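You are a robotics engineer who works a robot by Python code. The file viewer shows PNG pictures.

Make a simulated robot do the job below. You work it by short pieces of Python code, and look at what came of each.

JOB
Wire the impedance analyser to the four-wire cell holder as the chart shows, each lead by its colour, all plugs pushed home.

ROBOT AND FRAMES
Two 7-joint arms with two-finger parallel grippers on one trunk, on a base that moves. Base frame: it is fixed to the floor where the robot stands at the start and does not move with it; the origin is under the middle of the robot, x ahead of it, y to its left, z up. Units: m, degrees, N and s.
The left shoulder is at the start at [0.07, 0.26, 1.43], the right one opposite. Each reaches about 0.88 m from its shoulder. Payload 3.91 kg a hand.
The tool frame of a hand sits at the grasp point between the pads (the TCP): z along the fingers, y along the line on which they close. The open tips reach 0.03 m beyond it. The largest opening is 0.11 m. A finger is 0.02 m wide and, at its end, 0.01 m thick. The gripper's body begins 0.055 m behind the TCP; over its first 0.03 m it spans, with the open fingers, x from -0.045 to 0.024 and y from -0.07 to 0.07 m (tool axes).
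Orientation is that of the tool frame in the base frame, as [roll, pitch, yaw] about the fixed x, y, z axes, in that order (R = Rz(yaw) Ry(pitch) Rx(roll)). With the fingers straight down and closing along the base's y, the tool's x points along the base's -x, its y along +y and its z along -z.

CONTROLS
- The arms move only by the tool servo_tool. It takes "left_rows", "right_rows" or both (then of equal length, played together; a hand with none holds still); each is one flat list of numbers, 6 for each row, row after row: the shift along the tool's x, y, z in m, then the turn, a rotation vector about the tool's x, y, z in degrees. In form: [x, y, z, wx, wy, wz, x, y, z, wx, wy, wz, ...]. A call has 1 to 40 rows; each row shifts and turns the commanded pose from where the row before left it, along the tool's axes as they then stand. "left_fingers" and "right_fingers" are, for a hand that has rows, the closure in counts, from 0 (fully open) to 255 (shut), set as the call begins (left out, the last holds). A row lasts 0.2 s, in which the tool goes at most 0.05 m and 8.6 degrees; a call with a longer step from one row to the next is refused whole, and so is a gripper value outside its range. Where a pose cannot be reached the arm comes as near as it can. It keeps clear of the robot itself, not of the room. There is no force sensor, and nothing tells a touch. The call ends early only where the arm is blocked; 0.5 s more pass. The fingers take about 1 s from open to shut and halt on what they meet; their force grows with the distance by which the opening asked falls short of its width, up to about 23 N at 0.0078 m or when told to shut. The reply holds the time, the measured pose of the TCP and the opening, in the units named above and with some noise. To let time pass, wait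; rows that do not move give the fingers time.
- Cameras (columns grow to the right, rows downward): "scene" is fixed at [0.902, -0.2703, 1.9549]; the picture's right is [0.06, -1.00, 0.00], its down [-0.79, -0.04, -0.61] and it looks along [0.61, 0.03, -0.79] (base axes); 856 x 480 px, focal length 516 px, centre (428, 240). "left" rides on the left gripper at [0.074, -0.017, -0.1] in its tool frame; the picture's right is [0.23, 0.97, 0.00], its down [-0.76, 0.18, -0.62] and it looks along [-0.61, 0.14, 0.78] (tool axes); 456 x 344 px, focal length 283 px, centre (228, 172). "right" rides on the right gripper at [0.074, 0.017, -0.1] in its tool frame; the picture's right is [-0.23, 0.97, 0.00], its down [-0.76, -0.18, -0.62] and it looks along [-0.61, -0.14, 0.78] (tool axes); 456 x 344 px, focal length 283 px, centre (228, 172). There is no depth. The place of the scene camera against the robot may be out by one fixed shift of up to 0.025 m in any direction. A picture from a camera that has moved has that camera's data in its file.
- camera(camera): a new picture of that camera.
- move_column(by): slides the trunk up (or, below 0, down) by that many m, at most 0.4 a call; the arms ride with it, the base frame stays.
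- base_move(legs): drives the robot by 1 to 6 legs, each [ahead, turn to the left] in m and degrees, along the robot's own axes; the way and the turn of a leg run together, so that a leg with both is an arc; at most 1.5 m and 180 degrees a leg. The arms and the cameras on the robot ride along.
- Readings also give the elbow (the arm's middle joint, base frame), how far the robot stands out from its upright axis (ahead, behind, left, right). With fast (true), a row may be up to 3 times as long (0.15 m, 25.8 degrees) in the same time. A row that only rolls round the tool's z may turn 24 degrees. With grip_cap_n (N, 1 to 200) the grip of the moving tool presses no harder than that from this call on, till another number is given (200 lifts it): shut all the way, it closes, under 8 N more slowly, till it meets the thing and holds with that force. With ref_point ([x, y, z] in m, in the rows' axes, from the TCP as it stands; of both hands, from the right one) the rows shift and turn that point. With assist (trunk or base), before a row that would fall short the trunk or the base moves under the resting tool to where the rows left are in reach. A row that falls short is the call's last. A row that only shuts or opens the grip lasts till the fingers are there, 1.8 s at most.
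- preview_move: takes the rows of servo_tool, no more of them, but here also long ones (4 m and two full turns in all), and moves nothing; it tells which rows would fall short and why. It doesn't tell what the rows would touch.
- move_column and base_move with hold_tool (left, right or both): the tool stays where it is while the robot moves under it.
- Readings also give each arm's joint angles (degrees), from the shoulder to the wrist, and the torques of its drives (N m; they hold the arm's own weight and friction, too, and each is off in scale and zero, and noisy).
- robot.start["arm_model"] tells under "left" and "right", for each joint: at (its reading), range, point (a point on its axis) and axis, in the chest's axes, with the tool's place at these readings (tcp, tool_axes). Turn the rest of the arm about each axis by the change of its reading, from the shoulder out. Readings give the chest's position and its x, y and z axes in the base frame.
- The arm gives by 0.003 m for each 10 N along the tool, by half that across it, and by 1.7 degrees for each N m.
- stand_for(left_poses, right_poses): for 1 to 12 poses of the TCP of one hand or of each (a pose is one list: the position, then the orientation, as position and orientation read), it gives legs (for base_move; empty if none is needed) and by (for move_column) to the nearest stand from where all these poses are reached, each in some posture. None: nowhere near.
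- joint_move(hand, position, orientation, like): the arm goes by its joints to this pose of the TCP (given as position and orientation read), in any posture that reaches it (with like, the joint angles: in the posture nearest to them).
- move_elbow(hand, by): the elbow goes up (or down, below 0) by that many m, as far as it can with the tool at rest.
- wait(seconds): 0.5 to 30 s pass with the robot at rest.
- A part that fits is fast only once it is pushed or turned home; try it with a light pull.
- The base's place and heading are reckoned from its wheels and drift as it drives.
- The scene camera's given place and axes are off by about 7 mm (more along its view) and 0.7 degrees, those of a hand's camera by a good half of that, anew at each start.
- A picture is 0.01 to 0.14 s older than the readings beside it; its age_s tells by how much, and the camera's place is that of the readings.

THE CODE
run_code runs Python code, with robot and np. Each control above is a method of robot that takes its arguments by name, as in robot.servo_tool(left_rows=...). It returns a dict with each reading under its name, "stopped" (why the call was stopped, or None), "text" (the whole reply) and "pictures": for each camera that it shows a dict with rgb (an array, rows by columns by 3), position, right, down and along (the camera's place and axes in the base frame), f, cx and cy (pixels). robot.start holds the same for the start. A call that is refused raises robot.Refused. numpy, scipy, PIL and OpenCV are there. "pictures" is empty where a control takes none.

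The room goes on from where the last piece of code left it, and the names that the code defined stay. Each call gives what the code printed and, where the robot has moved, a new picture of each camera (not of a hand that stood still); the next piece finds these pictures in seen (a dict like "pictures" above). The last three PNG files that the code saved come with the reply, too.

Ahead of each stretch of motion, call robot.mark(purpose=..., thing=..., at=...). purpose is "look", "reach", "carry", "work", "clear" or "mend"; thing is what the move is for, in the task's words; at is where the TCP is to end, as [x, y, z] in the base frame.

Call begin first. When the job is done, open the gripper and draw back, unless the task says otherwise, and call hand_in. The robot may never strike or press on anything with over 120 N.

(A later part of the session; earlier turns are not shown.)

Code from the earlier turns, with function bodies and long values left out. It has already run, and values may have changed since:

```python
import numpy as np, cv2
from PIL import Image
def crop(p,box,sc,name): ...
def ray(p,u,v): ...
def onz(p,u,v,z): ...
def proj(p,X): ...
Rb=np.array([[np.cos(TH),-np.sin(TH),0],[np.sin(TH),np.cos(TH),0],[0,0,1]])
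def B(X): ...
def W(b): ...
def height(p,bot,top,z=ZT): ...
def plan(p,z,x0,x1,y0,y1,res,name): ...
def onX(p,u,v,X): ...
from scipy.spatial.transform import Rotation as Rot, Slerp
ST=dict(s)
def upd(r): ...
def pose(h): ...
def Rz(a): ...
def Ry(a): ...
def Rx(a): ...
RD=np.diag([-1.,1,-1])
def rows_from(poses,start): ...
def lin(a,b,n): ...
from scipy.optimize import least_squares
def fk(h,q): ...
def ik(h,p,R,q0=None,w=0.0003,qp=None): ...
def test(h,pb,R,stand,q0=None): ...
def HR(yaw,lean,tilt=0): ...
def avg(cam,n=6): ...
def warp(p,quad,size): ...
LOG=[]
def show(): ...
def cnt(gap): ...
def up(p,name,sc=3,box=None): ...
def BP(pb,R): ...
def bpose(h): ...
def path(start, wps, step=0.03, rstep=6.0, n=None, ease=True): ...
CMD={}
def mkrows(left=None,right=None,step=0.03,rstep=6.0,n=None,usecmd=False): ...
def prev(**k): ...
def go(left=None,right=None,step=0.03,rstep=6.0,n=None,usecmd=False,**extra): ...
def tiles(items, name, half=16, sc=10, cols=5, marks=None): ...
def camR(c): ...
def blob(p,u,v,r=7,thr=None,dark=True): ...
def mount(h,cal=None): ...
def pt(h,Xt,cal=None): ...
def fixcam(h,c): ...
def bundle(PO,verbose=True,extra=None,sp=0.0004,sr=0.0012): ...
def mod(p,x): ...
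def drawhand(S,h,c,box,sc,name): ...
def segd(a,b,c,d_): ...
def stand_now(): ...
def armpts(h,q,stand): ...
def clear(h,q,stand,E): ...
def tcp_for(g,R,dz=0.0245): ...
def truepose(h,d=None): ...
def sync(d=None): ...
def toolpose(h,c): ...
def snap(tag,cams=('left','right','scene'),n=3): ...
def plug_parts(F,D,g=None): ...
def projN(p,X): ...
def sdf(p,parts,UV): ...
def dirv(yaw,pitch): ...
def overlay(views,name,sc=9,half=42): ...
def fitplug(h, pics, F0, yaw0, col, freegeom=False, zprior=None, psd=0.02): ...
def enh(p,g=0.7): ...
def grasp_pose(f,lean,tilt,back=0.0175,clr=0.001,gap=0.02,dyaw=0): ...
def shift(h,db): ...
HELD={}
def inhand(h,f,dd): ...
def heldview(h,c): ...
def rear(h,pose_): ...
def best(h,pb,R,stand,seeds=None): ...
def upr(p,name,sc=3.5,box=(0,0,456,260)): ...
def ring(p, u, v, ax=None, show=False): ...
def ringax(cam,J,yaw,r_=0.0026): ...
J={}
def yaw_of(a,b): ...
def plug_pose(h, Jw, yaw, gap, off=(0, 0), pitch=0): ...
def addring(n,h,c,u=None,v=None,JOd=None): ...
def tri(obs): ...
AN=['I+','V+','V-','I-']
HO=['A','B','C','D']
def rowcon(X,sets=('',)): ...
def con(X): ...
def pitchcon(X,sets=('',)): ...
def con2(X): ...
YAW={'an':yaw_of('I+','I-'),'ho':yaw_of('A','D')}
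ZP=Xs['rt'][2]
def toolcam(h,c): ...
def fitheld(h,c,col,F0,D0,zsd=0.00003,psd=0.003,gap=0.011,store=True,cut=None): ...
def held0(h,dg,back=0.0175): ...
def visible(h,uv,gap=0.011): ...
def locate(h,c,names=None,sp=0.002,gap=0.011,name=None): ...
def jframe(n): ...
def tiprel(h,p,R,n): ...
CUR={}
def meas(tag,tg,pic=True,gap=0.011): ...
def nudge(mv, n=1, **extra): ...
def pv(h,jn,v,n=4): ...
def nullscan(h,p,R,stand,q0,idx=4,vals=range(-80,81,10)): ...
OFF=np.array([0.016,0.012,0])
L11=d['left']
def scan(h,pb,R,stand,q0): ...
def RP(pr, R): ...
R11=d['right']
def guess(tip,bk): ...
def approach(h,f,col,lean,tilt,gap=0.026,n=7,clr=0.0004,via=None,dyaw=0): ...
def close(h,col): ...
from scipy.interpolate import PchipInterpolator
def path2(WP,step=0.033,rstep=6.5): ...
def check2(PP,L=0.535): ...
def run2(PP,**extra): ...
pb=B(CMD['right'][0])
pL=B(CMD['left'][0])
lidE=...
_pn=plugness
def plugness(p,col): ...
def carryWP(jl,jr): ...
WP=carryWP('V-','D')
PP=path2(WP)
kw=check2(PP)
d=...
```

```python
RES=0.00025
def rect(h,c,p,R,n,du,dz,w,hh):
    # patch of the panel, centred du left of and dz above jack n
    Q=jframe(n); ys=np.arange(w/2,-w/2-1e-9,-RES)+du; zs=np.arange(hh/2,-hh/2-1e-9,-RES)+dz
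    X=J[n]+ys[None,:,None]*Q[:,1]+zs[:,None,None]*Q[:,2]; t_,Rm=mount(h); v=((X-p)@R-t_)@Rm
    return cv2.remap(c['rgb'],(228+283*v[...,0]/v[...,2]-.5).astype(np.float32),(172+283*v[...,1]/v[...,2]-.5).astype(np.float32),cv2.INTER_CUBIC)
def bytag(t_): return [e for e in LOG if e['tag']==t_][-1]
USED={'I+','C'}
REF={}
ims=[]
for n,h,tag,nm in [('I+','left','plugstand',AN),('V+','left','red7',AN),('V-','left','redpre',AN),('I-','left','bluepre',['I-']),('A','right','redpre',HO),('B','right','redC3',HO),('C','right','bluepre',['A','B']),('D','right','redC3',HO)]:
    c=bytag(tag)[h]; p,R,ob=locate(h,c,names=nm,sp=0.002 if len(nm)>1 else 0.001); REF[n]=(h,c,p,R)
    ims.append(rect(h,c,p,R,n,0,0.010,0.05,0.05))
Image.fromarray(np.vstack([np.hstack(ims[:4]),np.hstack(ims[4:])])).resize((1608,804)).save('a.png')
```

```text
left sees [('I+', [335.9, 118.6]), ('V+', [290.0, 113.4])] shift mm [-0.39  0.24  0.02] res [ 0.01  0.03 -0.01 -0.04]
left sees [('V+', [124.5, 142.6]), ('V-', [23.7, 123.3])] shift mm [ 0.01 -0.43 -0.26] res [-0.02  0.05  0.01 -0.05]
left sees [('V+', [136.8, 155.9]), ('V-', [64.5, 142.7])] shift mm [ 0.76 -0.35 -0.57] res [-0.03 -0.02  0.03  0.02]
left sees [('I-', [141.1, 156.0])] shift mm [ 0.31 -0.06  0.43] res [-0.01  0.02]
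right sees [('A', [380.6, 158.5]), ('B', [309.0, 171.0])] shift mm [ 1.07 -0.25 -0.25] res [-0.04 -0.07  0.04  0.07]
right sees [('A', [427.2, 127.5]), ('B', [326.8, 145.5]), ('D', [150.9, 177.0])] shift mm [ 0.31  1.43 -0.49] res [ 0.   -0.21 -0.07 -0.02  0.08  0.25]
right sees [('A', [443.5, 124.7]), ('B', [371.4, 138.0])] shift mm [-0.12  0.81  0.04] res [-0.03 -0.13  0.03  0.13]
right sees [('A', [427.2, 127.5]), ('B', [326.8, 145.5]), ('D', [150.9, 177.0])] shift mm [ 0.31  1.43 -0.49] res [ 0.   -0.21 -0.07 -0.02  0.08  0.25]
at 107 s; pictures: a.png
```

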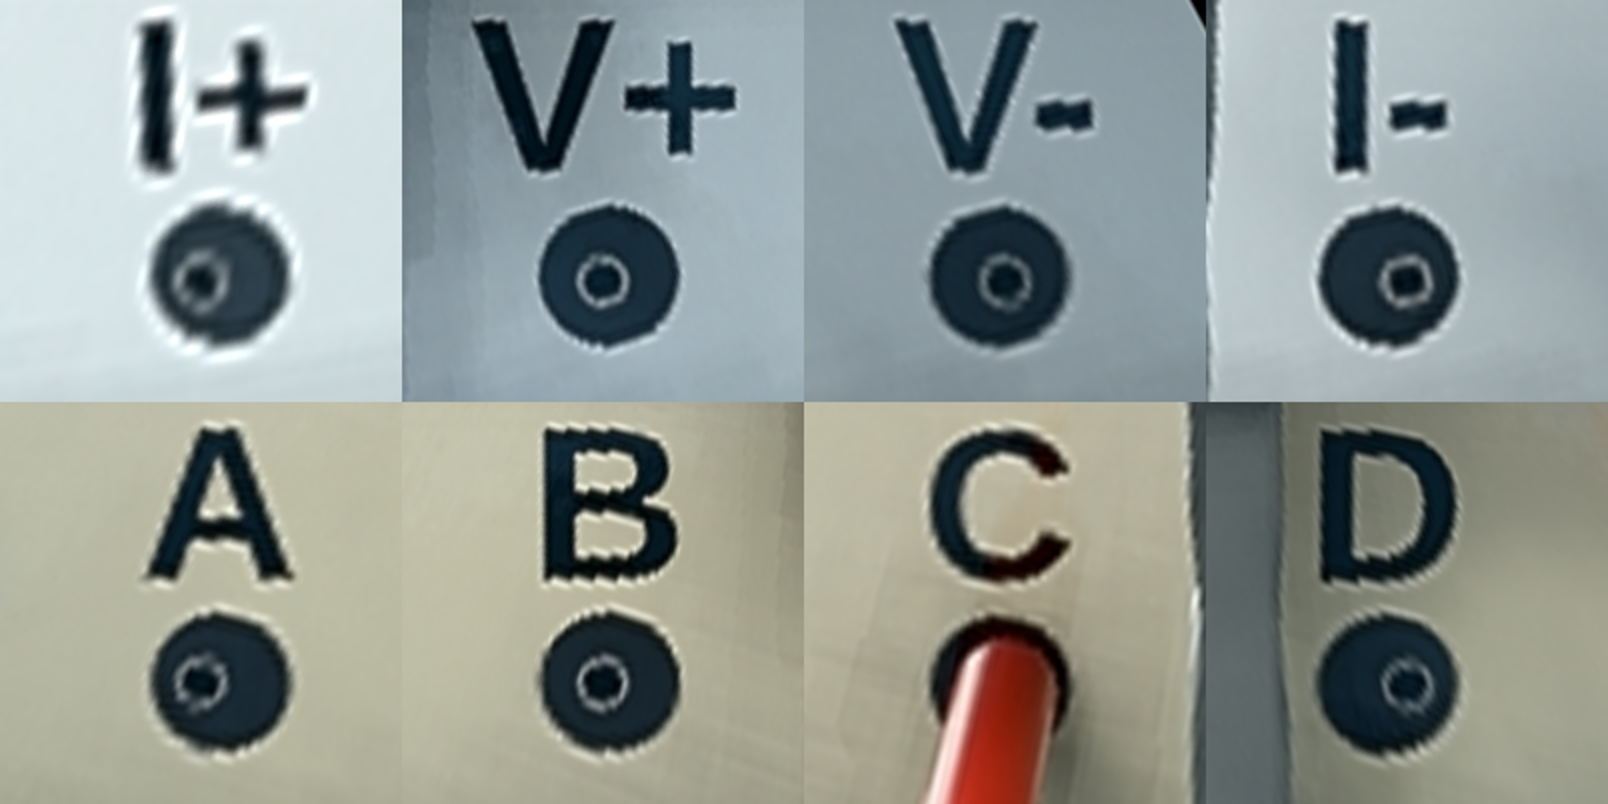

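```python
def vismask(h,U,V,gap=0.011):
    ex=(gap-0.011)*1150
    ok=(U>2)&(U<454)&(V>2)&(V<((193+U*0.148) if h=='left' else (259-U*0.152))-4)
    lo,hi=(176-(V-137)*0.24,274+(V-152)*0.19) if h=='left' else (178-(V-155)*0.2,271+(V-138)*0.21)
    return ok&((V<100)|(U<lo-3-ex)|(U>hi+3+ex))
def labelobs(h,c,p,R,n,gap=0.011):
    w=0.036 if len(n)>1 else 0.024; hh=0.023; dz=0.0225; m=0.003
    Q=jframe(n); ys=np.arange(w/2,-w/2-1e-9,-RES); zs=np.arange(hh/2,-hh/2-1e-9,-RES)+dz
    X=J[n]+ys[None,:,None]*Q[:,1]+zs[:,None,None]*Q[:,2]; t_,Rm=mount(h); v=((X-p)@R-t_)@Rm
    if v[...,2].min()<0.03: return None
    M=vismask(h,228+283*v[...,0]/v[...,2],172+283*v[...,1]/v[...,2],gap)
    if M.mean()<0.55: return None
    def g(a): return cv2.GaussianBlur(np.log(a.astype(np.float32)[...,1]+25),(0,0),1.5)
    T=g(rect(h,c,p,R,n,0,dz,w,hh)); S=g(rect(*REF[n],n,0,dz,w+2*m,hh+2*m)); M=cv2.erode(M.astype(np.uint8),np.ones((5,5),np.uint8))>0
    k=int(round(m/RES)); t0=T[M]-T[M].mean(); t0/=np.linalg.norm(t0); C=np.zeros((2*k+1,2*k+1))
    for i in range(2*k+1):
        for j in range(2*k+1):
            s_=S[i:i+T.shape[0],j:j+T.shape[1]][M]; s_=s_-s_.mean(); C[i,j]=s_@t0/np.linalg.norm(s_)
    i,j=np.unravel_index(C.argmax(),C.shape)
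    if C.max()<0.8 or min(i,j)==0 or max(i,j)==2*k: return None
    di=i-k+0.5*(C[i-1,j]-C[i+1,j])/(C[i-1,j]-2*C[i,j]+C[i+1,j]); dj=j-k+0.5*(C[i,j-1]-C[i,j+1])/(C[i,j-1]-2*C[i,j]+C[i,j+1])
    Xc=X[M].mean(0); return Xc-dj*RES*Q[:,1]-di*RES*Q[:,2],pt(h,R.T@(Xc-p)),C.max()
DRIFT=np.array([0,0.0008,0])
def locate(h,c,names=None,sp=0.0015,gap=0.011,name=None):
    p,R=toolpose(h,c); p=p+Rb@DRIFT; x=np.zeros(6); t_,Rm=mount(h)
    for it_ in range(2):
        p1=p+x[:3];R1=R@Rot.from_rotvec(x[3:]).as_matrix(); Rc=R1@Rm; cam=dict(c); cam.update(position=p1+R1@t_,right=Rc[:,0],down=Rc[:,1],along=Rc[:,2]); obs=[]
        for n in names or J:
            if (J[n]-cam['position'])@cam['along']<0.03: continue
            uv=proj(cam,J[n]); ax=ringax(cam,J[n],YAW['an' if len(n)>1 else 'ho'])
            if n not in USED and vismask(h,uv[0]+np.array([-7,7,0,0]),uv[1]+np.array([0,0,5,-5]),gap).all():
                uv2=ring(c,*uv,ax); uv2=ring(c,*uv2,ax); obs.append(('o'+n,J[n],uv2,0.2))
            o=labelobs(h,c,p1,R1,n,gap)
            if o: obs.append(('t'+n,o[0],o[1],0.35))
        def f(x):
            Rr=R@Rot.from_rotvec(x[3:]).as_matrix()
            return np.r_[np.ravel([(pt(h,Rr.T@(X-p-x[:3]))-uv)/s_ for n,X,uv,s_ in obs]),x[:3]/[sp,sp,0.0006],x[3:]/[0.0013,0.0013,0.003]]
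        o=least_squares(f,x,x_scale=1e-3); x=o.x
    print(h,'shift mm',(Rb.T@x[:3]*1000).round(2),'res',[(ob[0],(o.fun[2*i:2*i+2]*ob[3]).round(1).tolist()) for i,ob in enumerate(obs)])
    return p+x[:3],R@Rot.from_rotvec(x[3:]).as_matrix(),obs
TG={'left':'V-','right':'D'}
for h,n in TG.items():
    p,R,ob=locate(h,d[h],names=AN if h=='left' else HO); tiprel(h,p,R,n); CUR[h]=CMD[h]=(p,R)
WP={h:[plug_pose(h,J[n],YAW['an' if h=='left' else 'ho'],0.016,(0,0.006)),plug_pose(h,J[n],YAW['an' if h=='left' else 'ho'],0.003)] for h,n in TG.items()}
for h,n in TG.items():
    w=WP[h]+[plug_pose(h,J[n],YAW['an' if h=='left' else 'ho'],-0.024)]; prev(**{h:w},usecmd=True,n=9)
```

```text
left shift mm [ 0.35 -0.81  0.43] res [('tI+', [0.1, 0.1]), ('oI-', [-0.0, 0.0]), ('tI-', [-0.0, -0.0])]
left tip rel V- (in,left,up) mm [-37.6    0.71  33.62] angles yaw/pitch [0.29 3.16]
right shift mm [0.03 0.   0.03] res [('oA', [-0.0, -0.1]), ('oB', [-0.0, 0.1]), ('tB', [0.3, 0.1]), ('tC', [-0.1, -0.1])]
right tip rel D (in,left,up) mm [-37.13   3.19  37.42] angles yaw/pitch [-0.34  3.04]
preview 9 rows: every row is in reach
preview 9 rows: every row is in reach
at 107 s; pictures: scene
```

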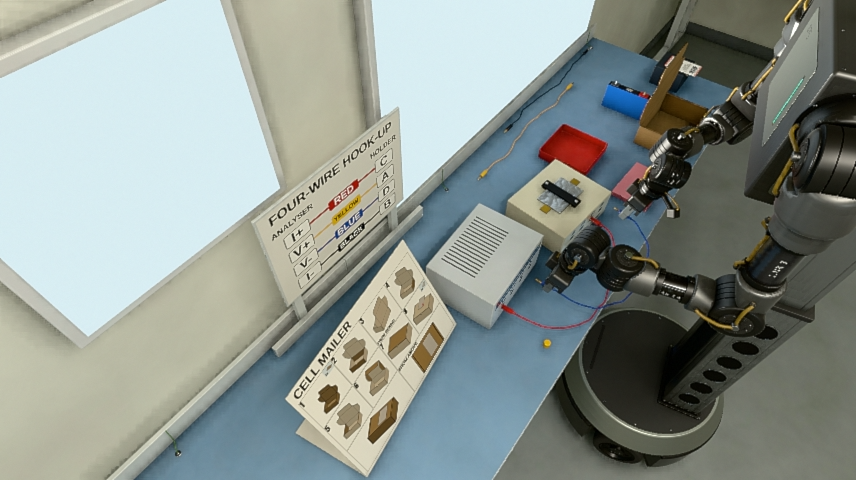

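```python
robot.mark(purpose='carry',thing='blue lead plugs to jacks V- and D',at=list(WP['left'][-1][0]))
r=go(left=WP['left'],right=WP['right'],usecmd=True,n=6)
t=meas('blue2',TG)
```

```text
left err mm [ 2.3 -1.2  1.6] deg [-0.1  0.1  0.1]
right err mm [ 1.3 -2.8 -0.9] deg [-0.  -0.2 -0.2]
left shift mm [-1.07  0.12 -0.1 ] res [('tI+', [0.0, -0.0]), ('oI-', [-0.0, -0.0]), ('tI-', [0.0, 0.0])]
left tip rel V- (in,left,up) mm [-1.59 -0.81  1.48] angles yaw/pitch [-0.1 -0.1]
   torques [10.18, -0.08, -1.44, 8.81, 0.22, 0.27, -0.17] gap 0.0108
right shift mm [-0.06 -0.28 -0.11] res [('oB', [-0.1, 0.1]), ('tB', [0.2, -0.0]), ('tC', [-0.1, -0.2])]
right tip rel D (in,left,up) mm [-1.88 -2.53 -0.57] angles yaw/pitch [0.1  0.18]
   torques [10.2, -1.28, 2.59, 5.67, 0.42, -0.39, 0.17] gap 0.011
at 108 s; pictures: scene, right, left, c.png
```

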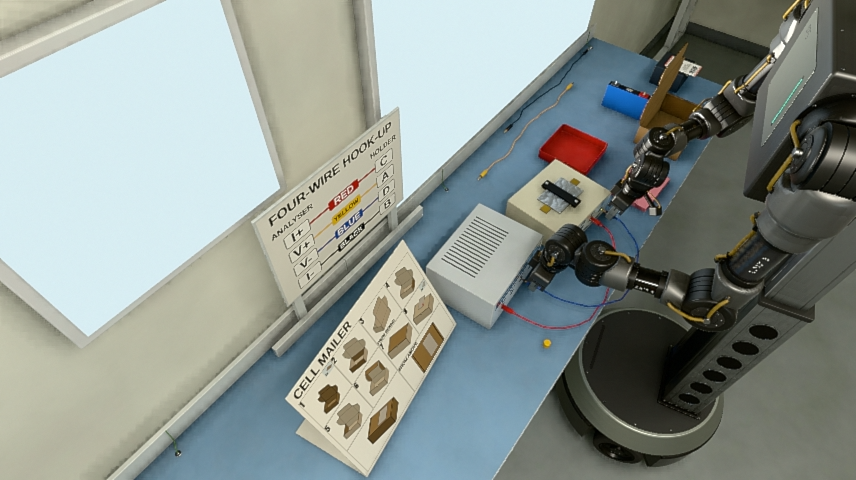

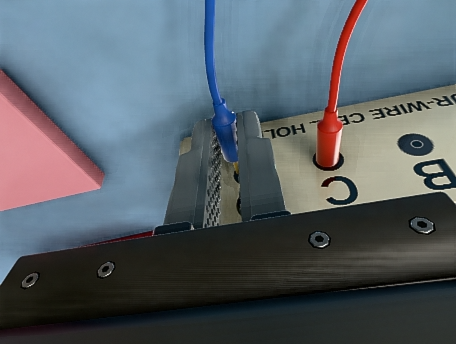

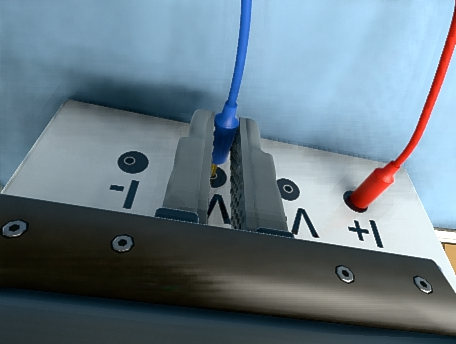

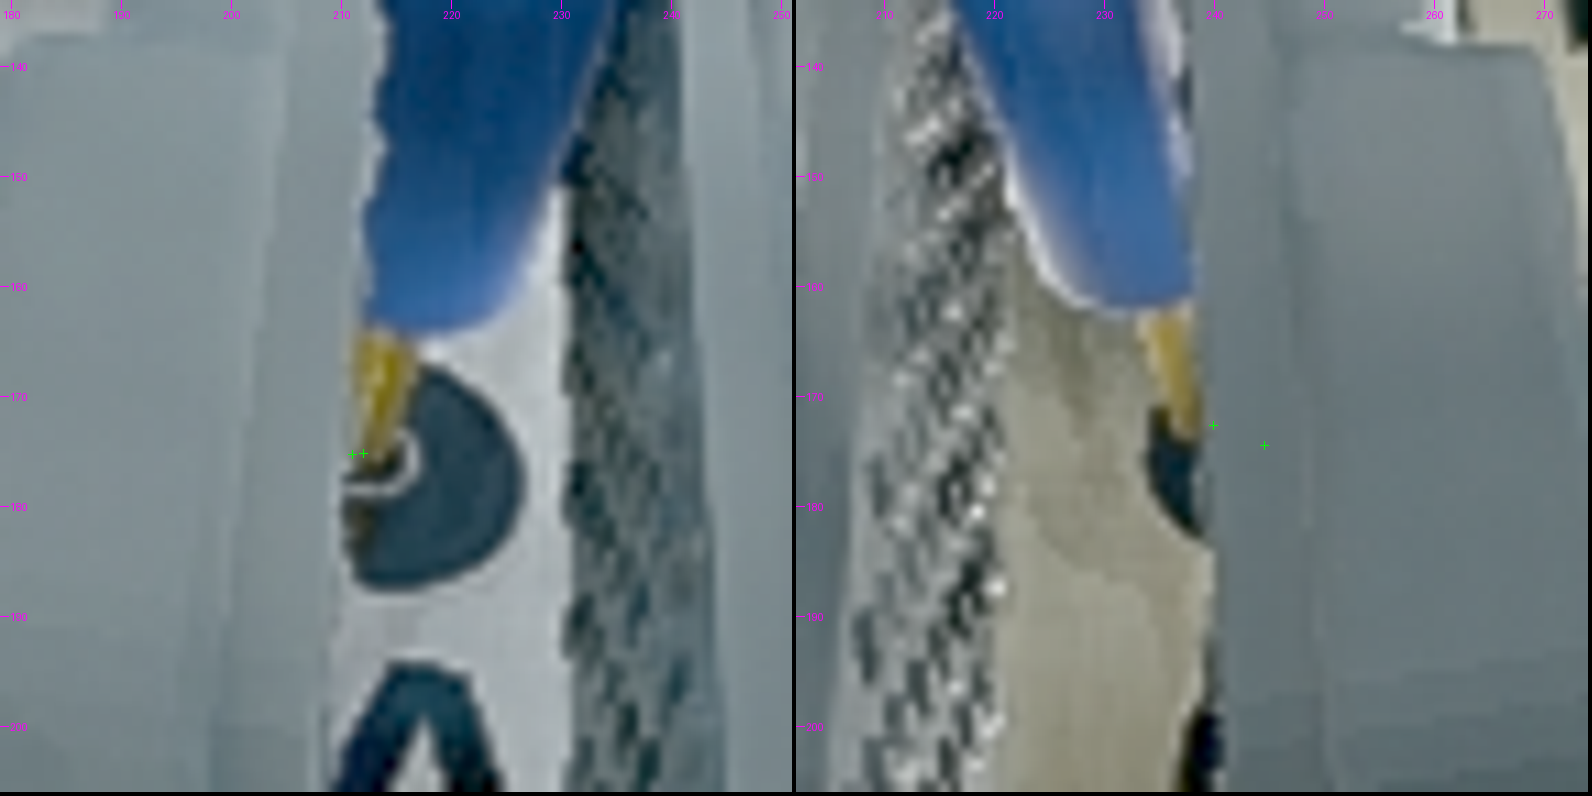

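```python
def centre(TG,t,depth=-0.0015,n=1):
    nudge({h:(n_,np.array([depth,0,0.0002])-t[h]) for h,n_ in TG.items()},n=n)
robot.mark(purpose='work',thing='blue lead plugs into jacks V- and D',at=list(plug_pose('left',J['V-'],YAW['an'],-0.016)[0]))
centre(TG,t)
t=meas('blue3',TG)
```

```text
left shift mm [ 0.29 -1.09 -0.01] res [('tI+', [-0.0, 0.0]), ('oI-', [-0.0, 0.0]), ('tI-', [0.0, -0.0])]
left tip rel V- (in,left,up) mm [-1.36  0.62  0.62] angles yaw/pitch [-0.13 -0.03]
   torques [9.81, 0.78, -1.73, 9.09, 0.2, 0.38, -0.17] gap 0.0108
right shift mm [-0.41  0.84 -0.19] res [('oB', [-0.1, 0.0]), ('tB', [0.2, 0.0]), ('tC', [0.1, -0.1])]
right tip rel D (in,left,up) mm [-2.34  0.84  0.29] angles yaw/pitch [0.16 0.18]
   torques [11.2, -1.61, 2.97, 5.58, 0.34, -0.17, 0.08] gap 0.011
at 109 s; pictures: scene, c.png
```

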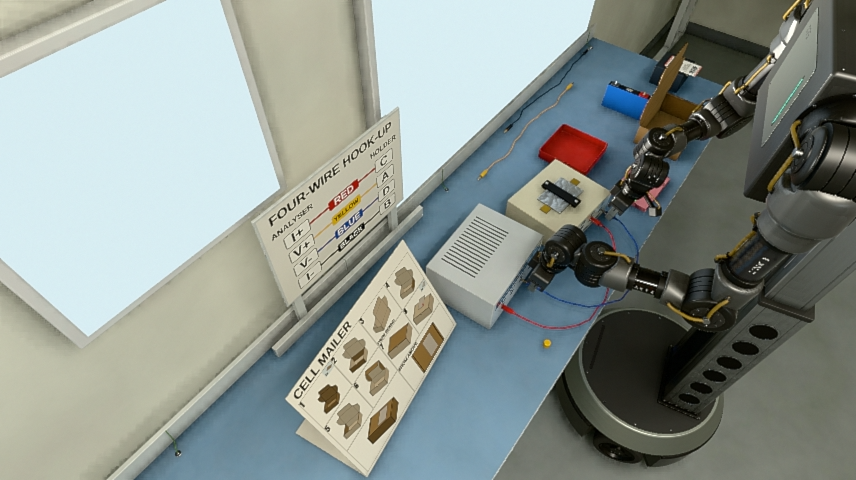

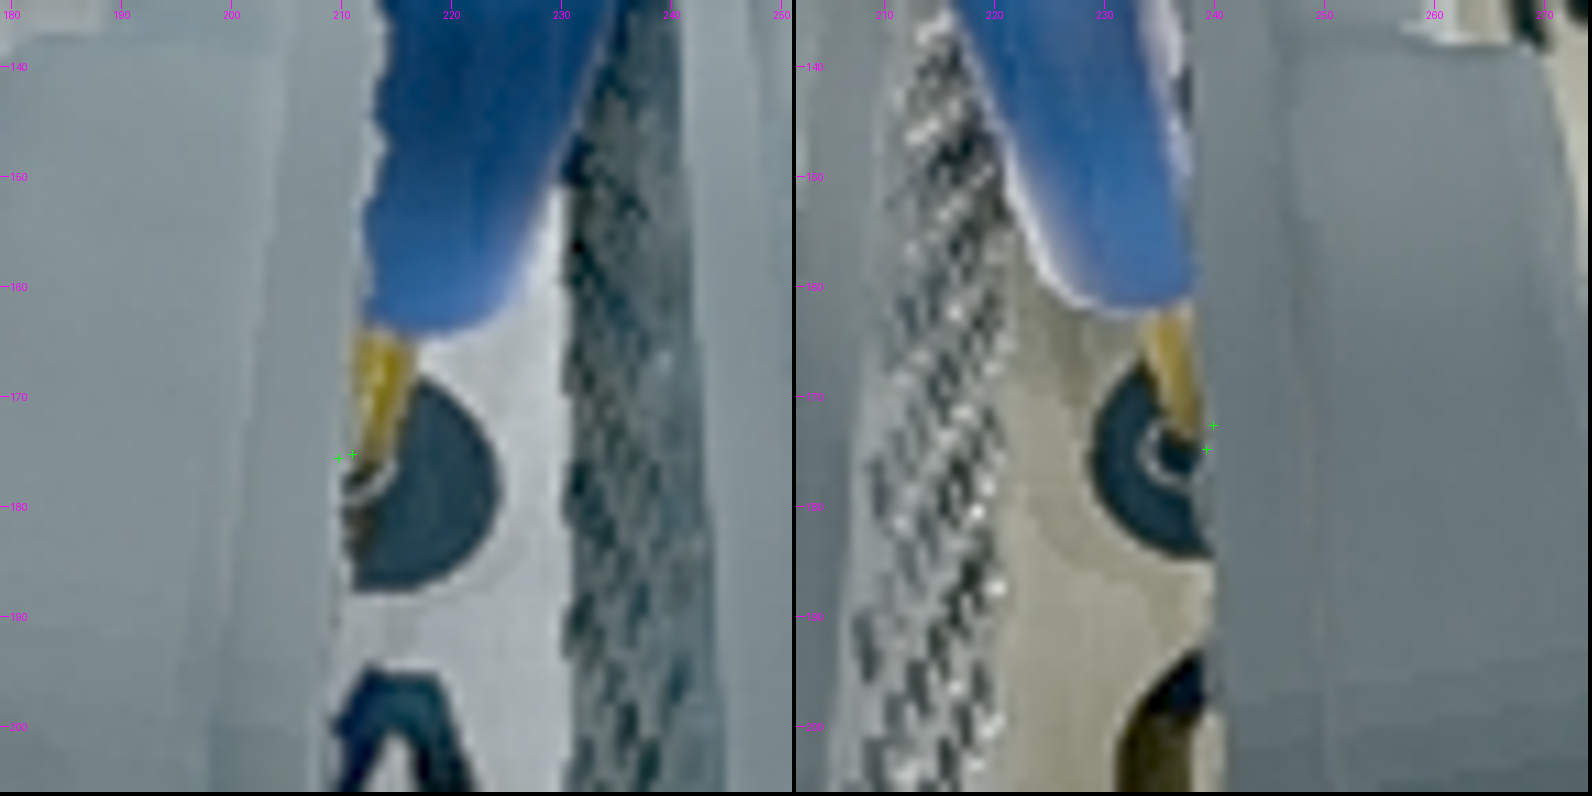

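```python
def enter(TG,t,depth=0.0065):
    kw={}
    for h,n_ in TG.items():
        Q=CUR[h][1].T@jframe(n_); c=np.array([0.0005,-0.8*t[h][1],0.8*(0.0002-t[h][2])]); rest=np.array([depth-t[h][0]-0.0005,0,0])/3
        kw[h+'_rows']=[float(x) for x in list(Q@c)+[0,0,0]+(list(Q@rest)+[0,0,0])*3]
    return upd(robot.servo_tool(**kw))
enter(TG,t)
t=meas('blue4',TG)
if all(t[h][0]>0.0035 for h in TG):
    nudge({h:(n_,np.array([0.0155,0,0])) for h,n_ in TG.items()},n=5)
    t=meas('blue5',TG)
```

```text
left shift mm [ 0.13 -0.79  0.27] res [('tI+', [-0.1, 0.1]), ('oV+', [-0.0, -0.1]), ('tV+', [0.2, 0.2]), ('oI-', [-0.0, 0.0]), ('tI-', [0.1, -0.1])]
left tip rel V- (in,left,up) mm [ 4.34 -0.12  0.11] angles yaw/pitch [-0.03 -0.06]
   torques [11.32, -0.17, -2.22, 9.57, 0.05, 0.7, -0.16] gap 0.0108
right shift mm [-0.31 -0.8  -0.08] res [('oB', [-0.0, 0.1]), ('tB', [0.2, -0.1]), ('tC', [-0.1, -0.1])]
right tip rel D (in,left,up) mm [ 6.76 -0.09  0.07] angles yaw/pitch [0.11 0.09]
   torques [12.39, -2.14, 3.98, 5.3, 0.57, -0.66, 0.13] gap 0.011
left shift mm [-1.38 -0.83  0.92] res [('tI+', [-0.1, 0.0]), ('oV+', [0.0, -0.0]), ('tV+', [0.2, 0.1]), ('oI-', [-0.1, 0.1]), ('tI-', [-0.0, -0.2])]
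left tip rel V- (in,left,up) mm [15.22 -0.01  0.04] angles yaw/pitch [-0.13 -0.34]
   torques [16.6, -0.58, -0.71, 10.13, 0.3, 1.95, -0.29] gap 0.0108
right shift mm [-1.28 -1.02 -0.06] res [('oB', [-0.1, 0.0]), ('tB', [0.3, -0.0]), ('tC', [-0.2, -0.1])]
right tip rel D (in,left,up) mm [15.69 -0.14  0.07] angles yaw/pitch [ 0.3  -0.44]
   torques [22.17, 0.7, 6.13, 4.87, 1.54, -1.53, 0.11] gap 0.011
at 112 s; pictures: scene, right, left, c.png
```

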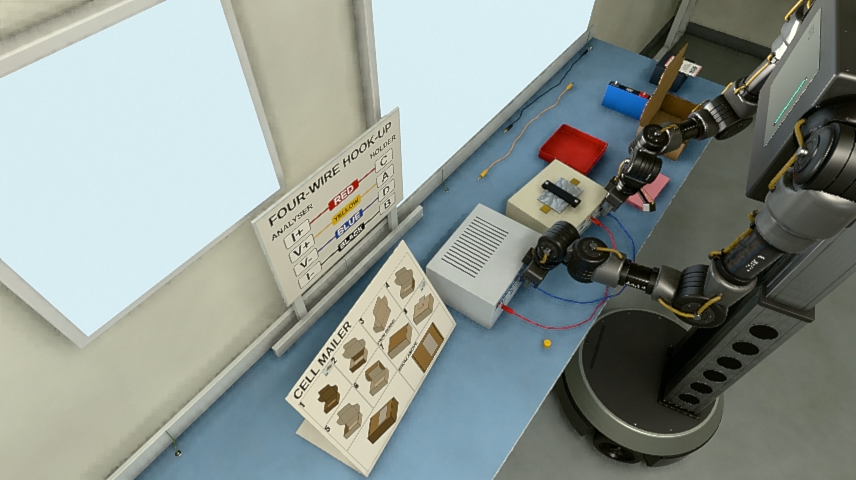

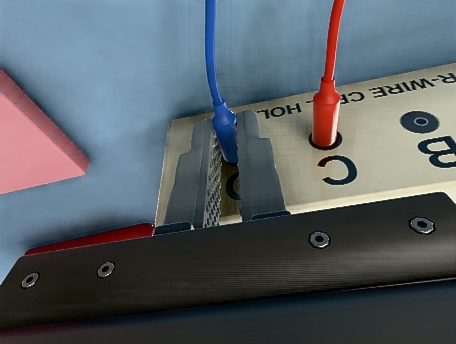

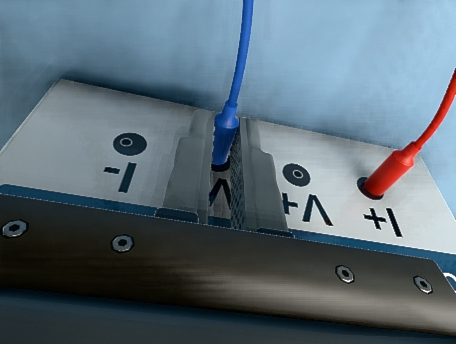

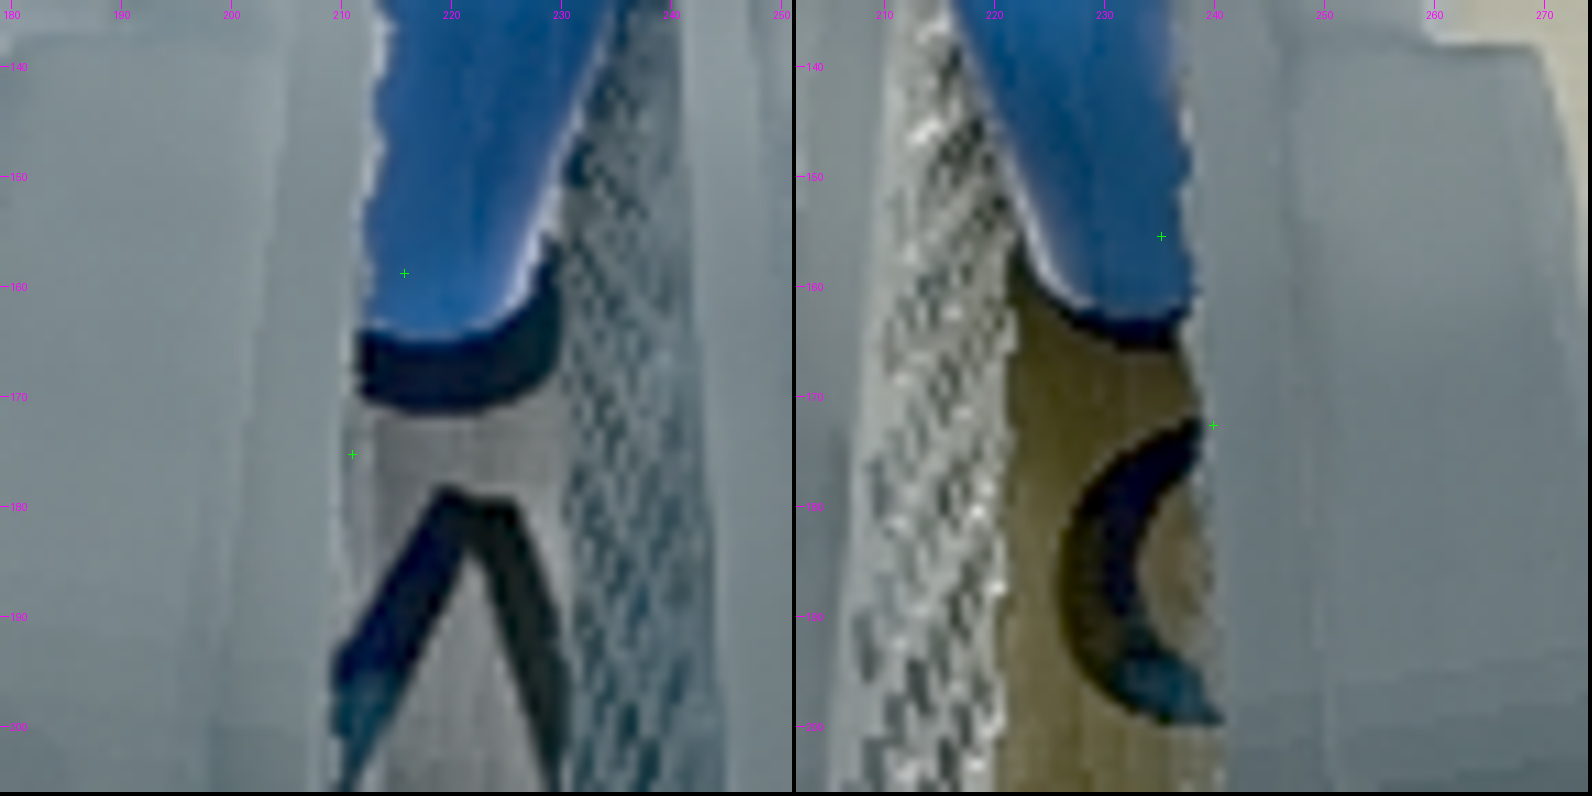

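```python
nudge({'left':('V-',np.array([0.003,0,0]))},n=1)
t=meas('blue6',{'left':'V-'},pic=False)
if t['left'][0]>0.0154:
    nudge({'left':('V-',np.array([-0.0098,0,0])),'right':('D',np.array([-0.0095,0,0]))},n=3)
    t=meas('blue7',TG)
```

```text
left shift mm [ 0.05 -1.72  0.94] res [('tI+', [0.0, 0.1]), ('oV+', [-0.0, 0.0]), ('tV+', [0.3, 0.1]), ('oI-', [-0.0, 0.1]), ('tI-', [-0.1, -0.3])]
left tip rel V- (in,left,up) mm [16.87  0.02 -0.14] angles yaw/pitch [-0.25 -0.64]
   torques [20.14, -1.21, -1.33, 11.82, 0.54, 2.81, -0.16] gap 0.0108
left shift mm [-0.03 -1.21 -0.3 ] res [('tI+', [-0.0, 0.1]), ('oV+', [-0.1, -0.1]), ('tV+', [0.2, 0.1]), ('oI-', [0.0, 0.1]), ('tI-', [-0.1, -0.2])]
left tip rel V- (in,left,up) mm [16.85  0.02  0.04] angles yaw/pitch [-0.18  0.21]
   torques [7.1, 0.98, -0.32, 7.99, 0.13, -0.61, -0.18] gap 0.0108
right shift mm [-0.29 -0.72  0.46] res [('oB', [-0.0, 0.0]), ('tB', [0.2, 0.1]), ('tC', [-0.2, -0.1])]
right tip rel D (in,left,up) mm [15.77 -0.11  0.04] angles yaw/pitch [0.03 0.3 ]
   torques [6.72, -2.77, 1.74, 4.53, -0.07, 0.51, 0.11] gap 0.011
at 113 s; pictures: scene, c.png
```

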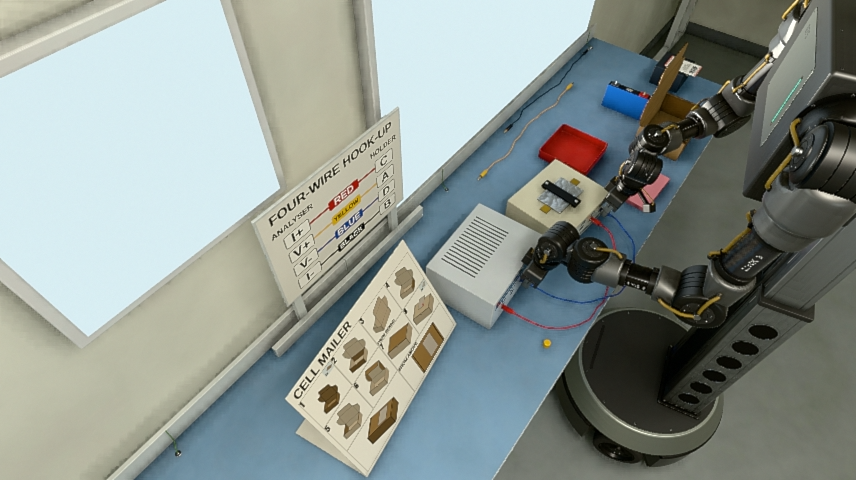

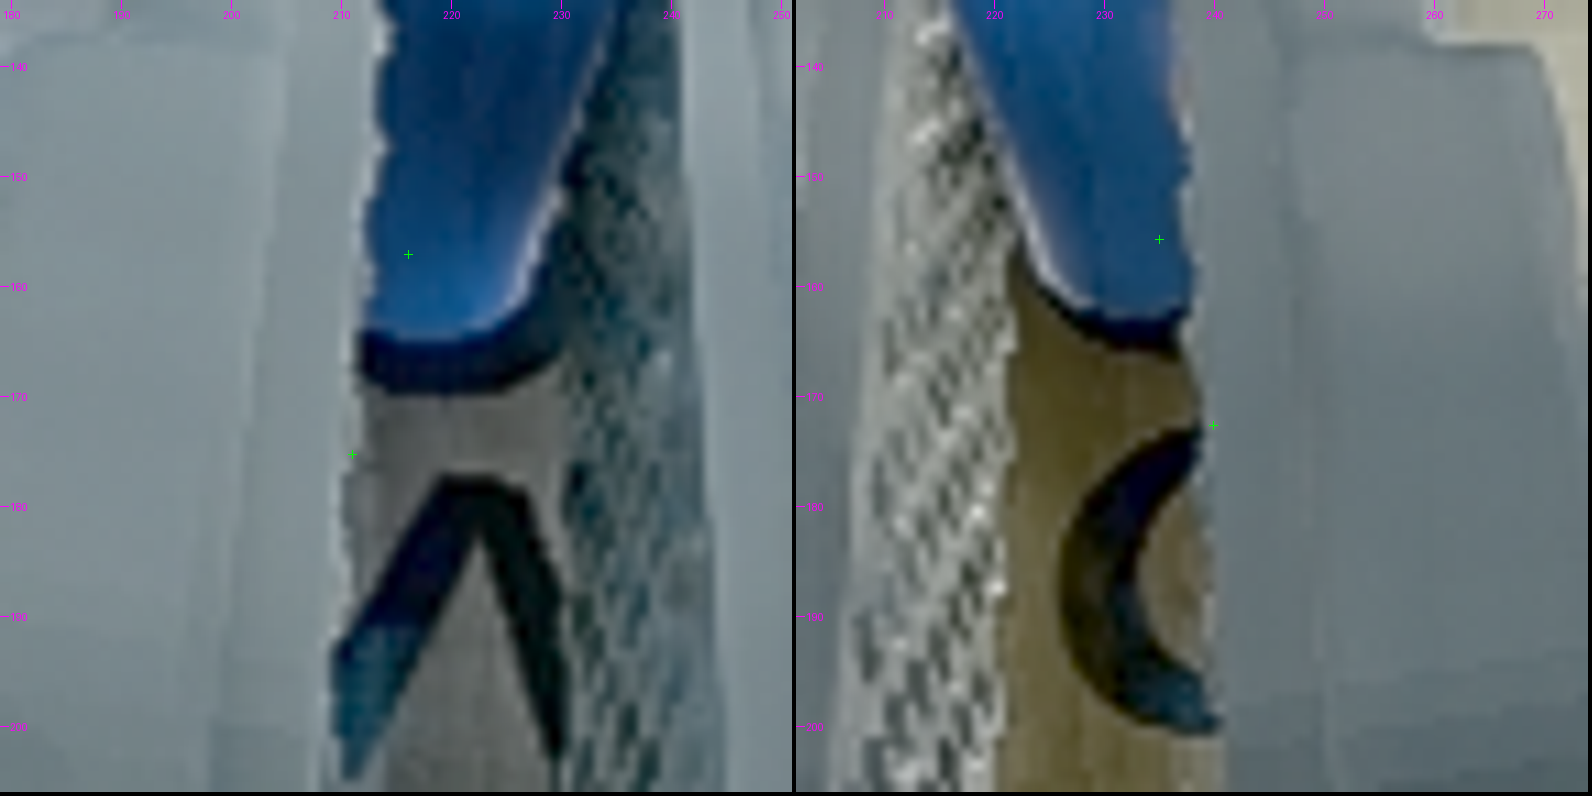

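```python
USED|={'V-','D'}
def seatcheck(h,c,n,col,gap=0.03):
    p,R,ob=locate(h,c,names=AN if len(n)>1 else HO,gap=gap); cam=toolcam(h,c); m=plugness(c,col) ; Q=jframe(n)
    return cam,R.T@(J[n]-p),R.T@Q[:,0]
def release(TG,col):
    upd(robot.servo_tool(left_rows=[0]*6,right_rows=[0]*6,left_fingers=cnt(0.03),right_fingers=cnt(0.03)))
    d=snap(col+'rel',cams=('left','right')); return [seatcheck(h,d[h],n,col) for h,n in TG.items()]
robot.mark(purpose='clear',thing='blue lead plugs',at=list(RP((0.45,0.27,1.02),RD)[0]))
V=release(TG,'blue')
USED0=set(USED)
overlay(V,'a.png',sc=7,half=56)
overlay([seatcheck('left',L11,'I+','red'),seatcheck('right',R11,'C','red')],'b.png',sc=7,half=56)
for h in TG: CMD[h]=CUR[h]
def retreatWP():
    o={}
    for h,sg,end in (('left',1,RP((0.44,0.27,1.02),HR(62,13,16))),('right',-1,RP((0.39,-0.19,1.03),HR(-55,14,22)))):
        p,R=CMD[h]; o[h]=[(p+Rb@np.array([-0.008,0,0.04]),R),BP(B(p)+[-0.012,0.012*sg,0.105],HR(12*sg,14,4)),end]
    return o
PP=path2(retreatWP(),step=0.03); kw={h+'_rows':rows_from(PP[h],CMD[h]) for h in PP}; t_=robot.preview_move(**kw)['text']; print(t_)
if 'every row' in t_:
    r=run2(PP)
    robot.mark(purpose='reach',thing='yellow lead, left plug',at=list(W([0.528,-0.75,0.79])))
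    r=upd(robot.base_move(legs=[[0,-47]])); show()
    d=snap('turn_yel'); sync()
```

```text
left shift mm [-0.79  0.68  0.32] res [('tI+', [0.1, 0.0]), ('oI-', [0.1, 0.0]), ('tI-', [-0.2, -0.1])]
right shift mm [-0.77  0.09  0.34] res [('oB', [0.0, 0.1]), ('tB', [0.2, -0.0]), ('tC', [-0.2, -0.1])]
left shift mm [ 0.72 -0.62  0.28] res [('oV+', [0.0, -0.0]), ('tV+', [-0.0, 0.1])]
right shift mm [ 0.11 -0.41 -0.29] res [('oA', [-0.1, -0.1]), ('oB', [0.0, 0.1]), ('tB', [0.2, 0.0])]
every row is in reach
left err mm [-0.3 -0.8  1.5]
right err mm [-1.2 -0.1 -2.8]
left B [ 0.31   -0.7926  1.0206] gap 0.03 q [2.3, 15.3, -14.9, 124.4, -7.4, -105.2, 87.7] elb [ 0.094 -0.538  1.061]
right B [-0.0001 -1.1361  1.0265] gap 0.03 q [-1.4, 7.1, -18.3, 130.7, -48.6, -108.8, 120.7] elb [-0.31  -1.05   1.049]
base [-0.2053 -0.7534] -36.4 chest z 1.4258 t 120.8
at 121 s; pictures: scene, right, left, a.png, b.png
```

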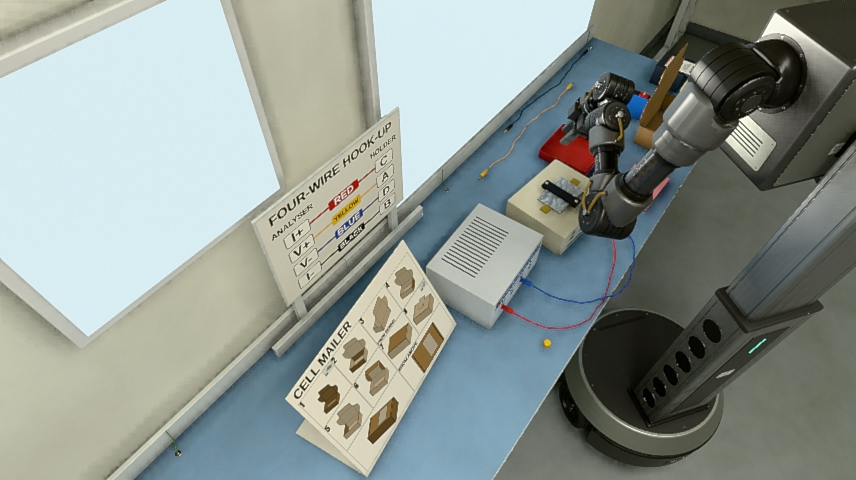

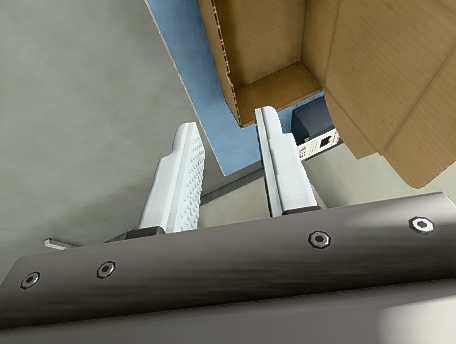

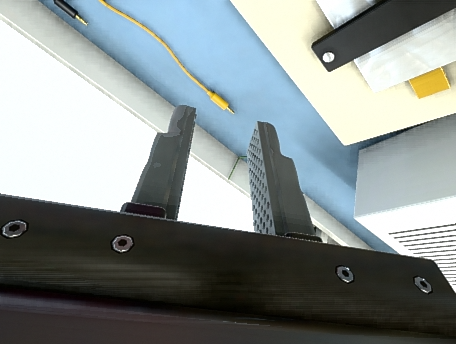

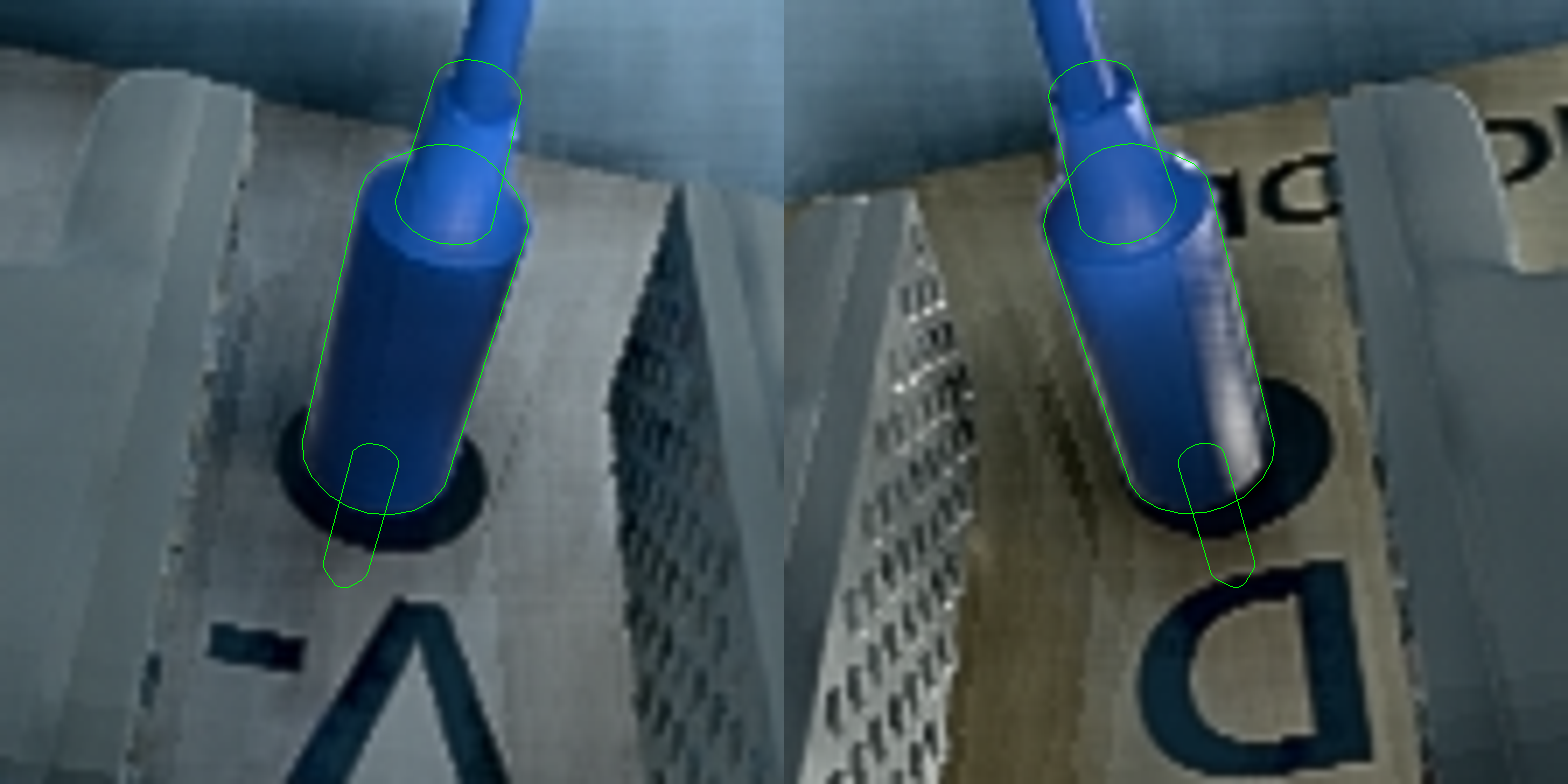

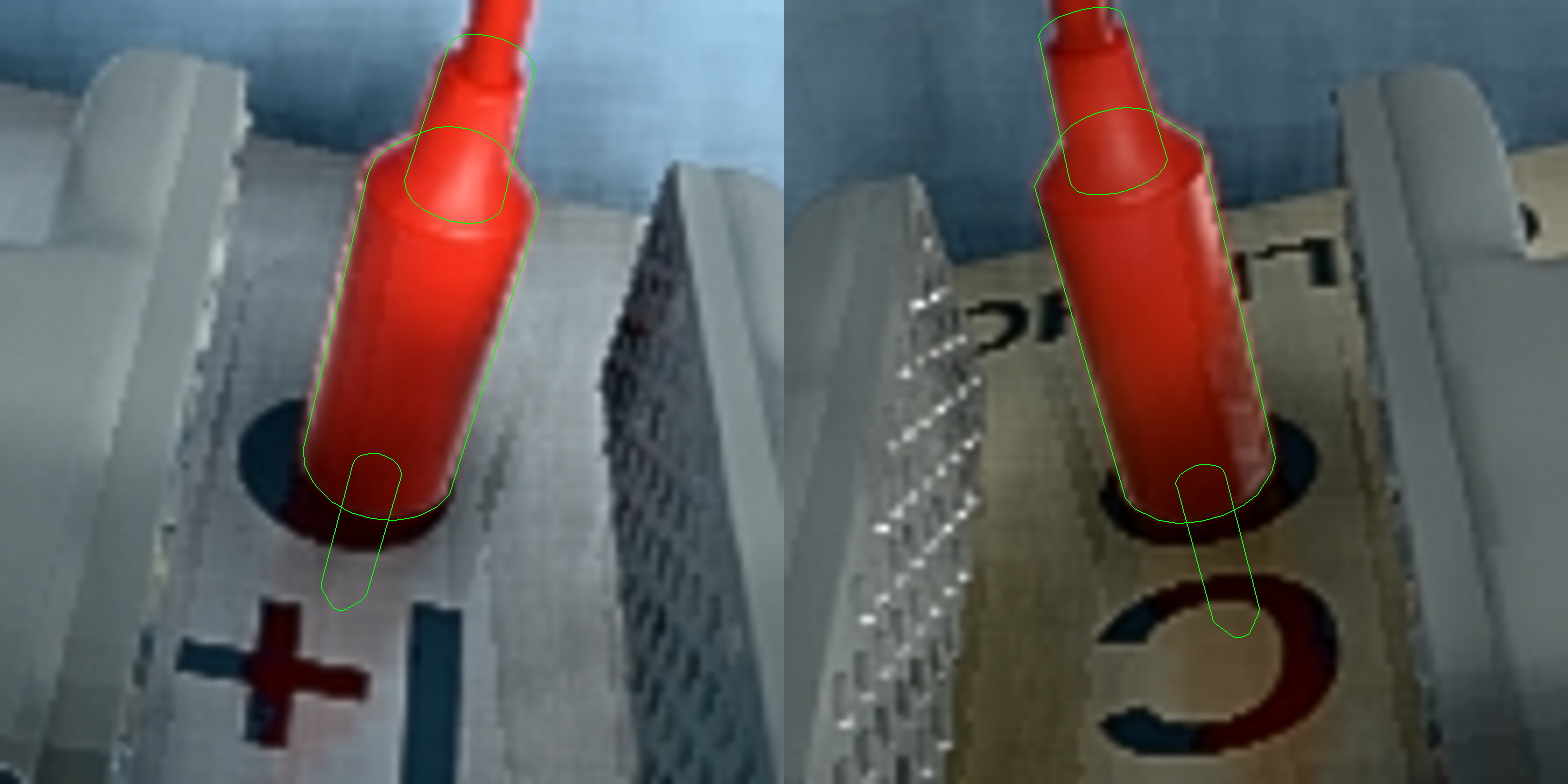

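```python
L20=d['left']; l20=fixcam('left',L20)
f0=guess(B(onz(l20,236,114,ZP)),B(onz(l20,211,95,ZP))); fy=fitplug('left',[L20],*f0,'yellow',zprior=(ZP,0.00002),psd=0.002)
print('black tip',B(onz(l20,87,23,ZP)))
G=grasp_pose(fy,12,1); hov=(G[0]+[0,-0.012,0.185],G[1])
q=test('left',hov[0],hov[1],stand_now(),ST['left_joint angles']);test('left',G[0],G[1],stand_now()[:3]+(1.33,),q)
wl=[BP((0.43,-0.78,1.005),HR(62,12,8)),BP(*hov)]
prev(left=wl,usecmd=True)
robot.mark(purpose='reach',thing='yellow lead, left plug',at=list(W(G[0])))
r=go(left=wl,usecmd=True); show()
if not r['stopped']:
    r=upd(robot.move_column(by=-0.097)); show()
    d=snap('yellow_low'); L21=d['left']; sync()
    fy=fitplug('left',[L21],fy[0],fy[1],'yellow',zprior=(ZP,0.00002),psd=0.002)
    overlay([(fy[4][-1],W(fy[0]),Rb@dirv(*fy[3][3:5]))],'a.png')
```

```text
left F [ 0.5272 -0.7284  0.7656] yaw 90.3 pitch -0.0 geom [16.07  6.19 27.9 ] dil [0.13] rms 0.13
black tip [ 0.5775 -0.955   0.7656]
plug at tool z 0.0272
left [  36.   14.   -3.   62.    9. -104.  111.] err 0.000 0.0 elb [ 0.25 -0.65  1.15] w5 [ 0.45 -0.77  1.15] w6 [ 0.52 -0.8   1.16]
left [ 36.  13.  -1.  45.   8. -87. 112.] err 0.000 0.0 elb [ 0.25 -0.66  1.05] w5 [ 0.45 -0.76  0.99] w6 [ 0.52 -0.79  0.98]
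preview 13 rows: every row is in reach
left err mm [-2.   1.1  1.7] deg [ 0.1  0.1 -0.3]
left B [ 0.5249 -0.7625  0.979 ] gap 0.03 q [35.6, 14.1, -2.9, 63.0, 9.2, -104.1, 111.1] elb [ 0.25  -0.654  1.147]
right B [ 0.0004 -1.1363  1.0264] gap 0.03 q [-1.4, 7.1, -18.3, 130.8, -48.6, -108.8, 120.7] elb [-0.31  -1.05   1.049]
base [-0.2053 -0.7534] -36.3 chest z 1.4258 t 123.8
left B [ 0.525  -0.7609  0.881 ] gap 0.03 q [35.6, 14.2, -3.3, 62.9, 10.1, -104.0, 110.4] elb [ 0.251 -0.651  1.048]
right B [ 0.0011 -1.1347  0.9293] gap 0.03 q [-1.3, 7.2, -18.4, 130.7, -48.5, -108.8, 120.7] elb [-0.307 -1.048  0.95 ]
base [-0.2053 -0.7534] -36.3 chest z 1.329 t 125.6
left F [ 0.5274 -0.7272  0.7656] yaw 90.4 pitch -0.0 geom [16.07  6.21 27.9 ] dil [0.27] rms 0.12
at 126 s; pictures: scene, right, left, a.png
```

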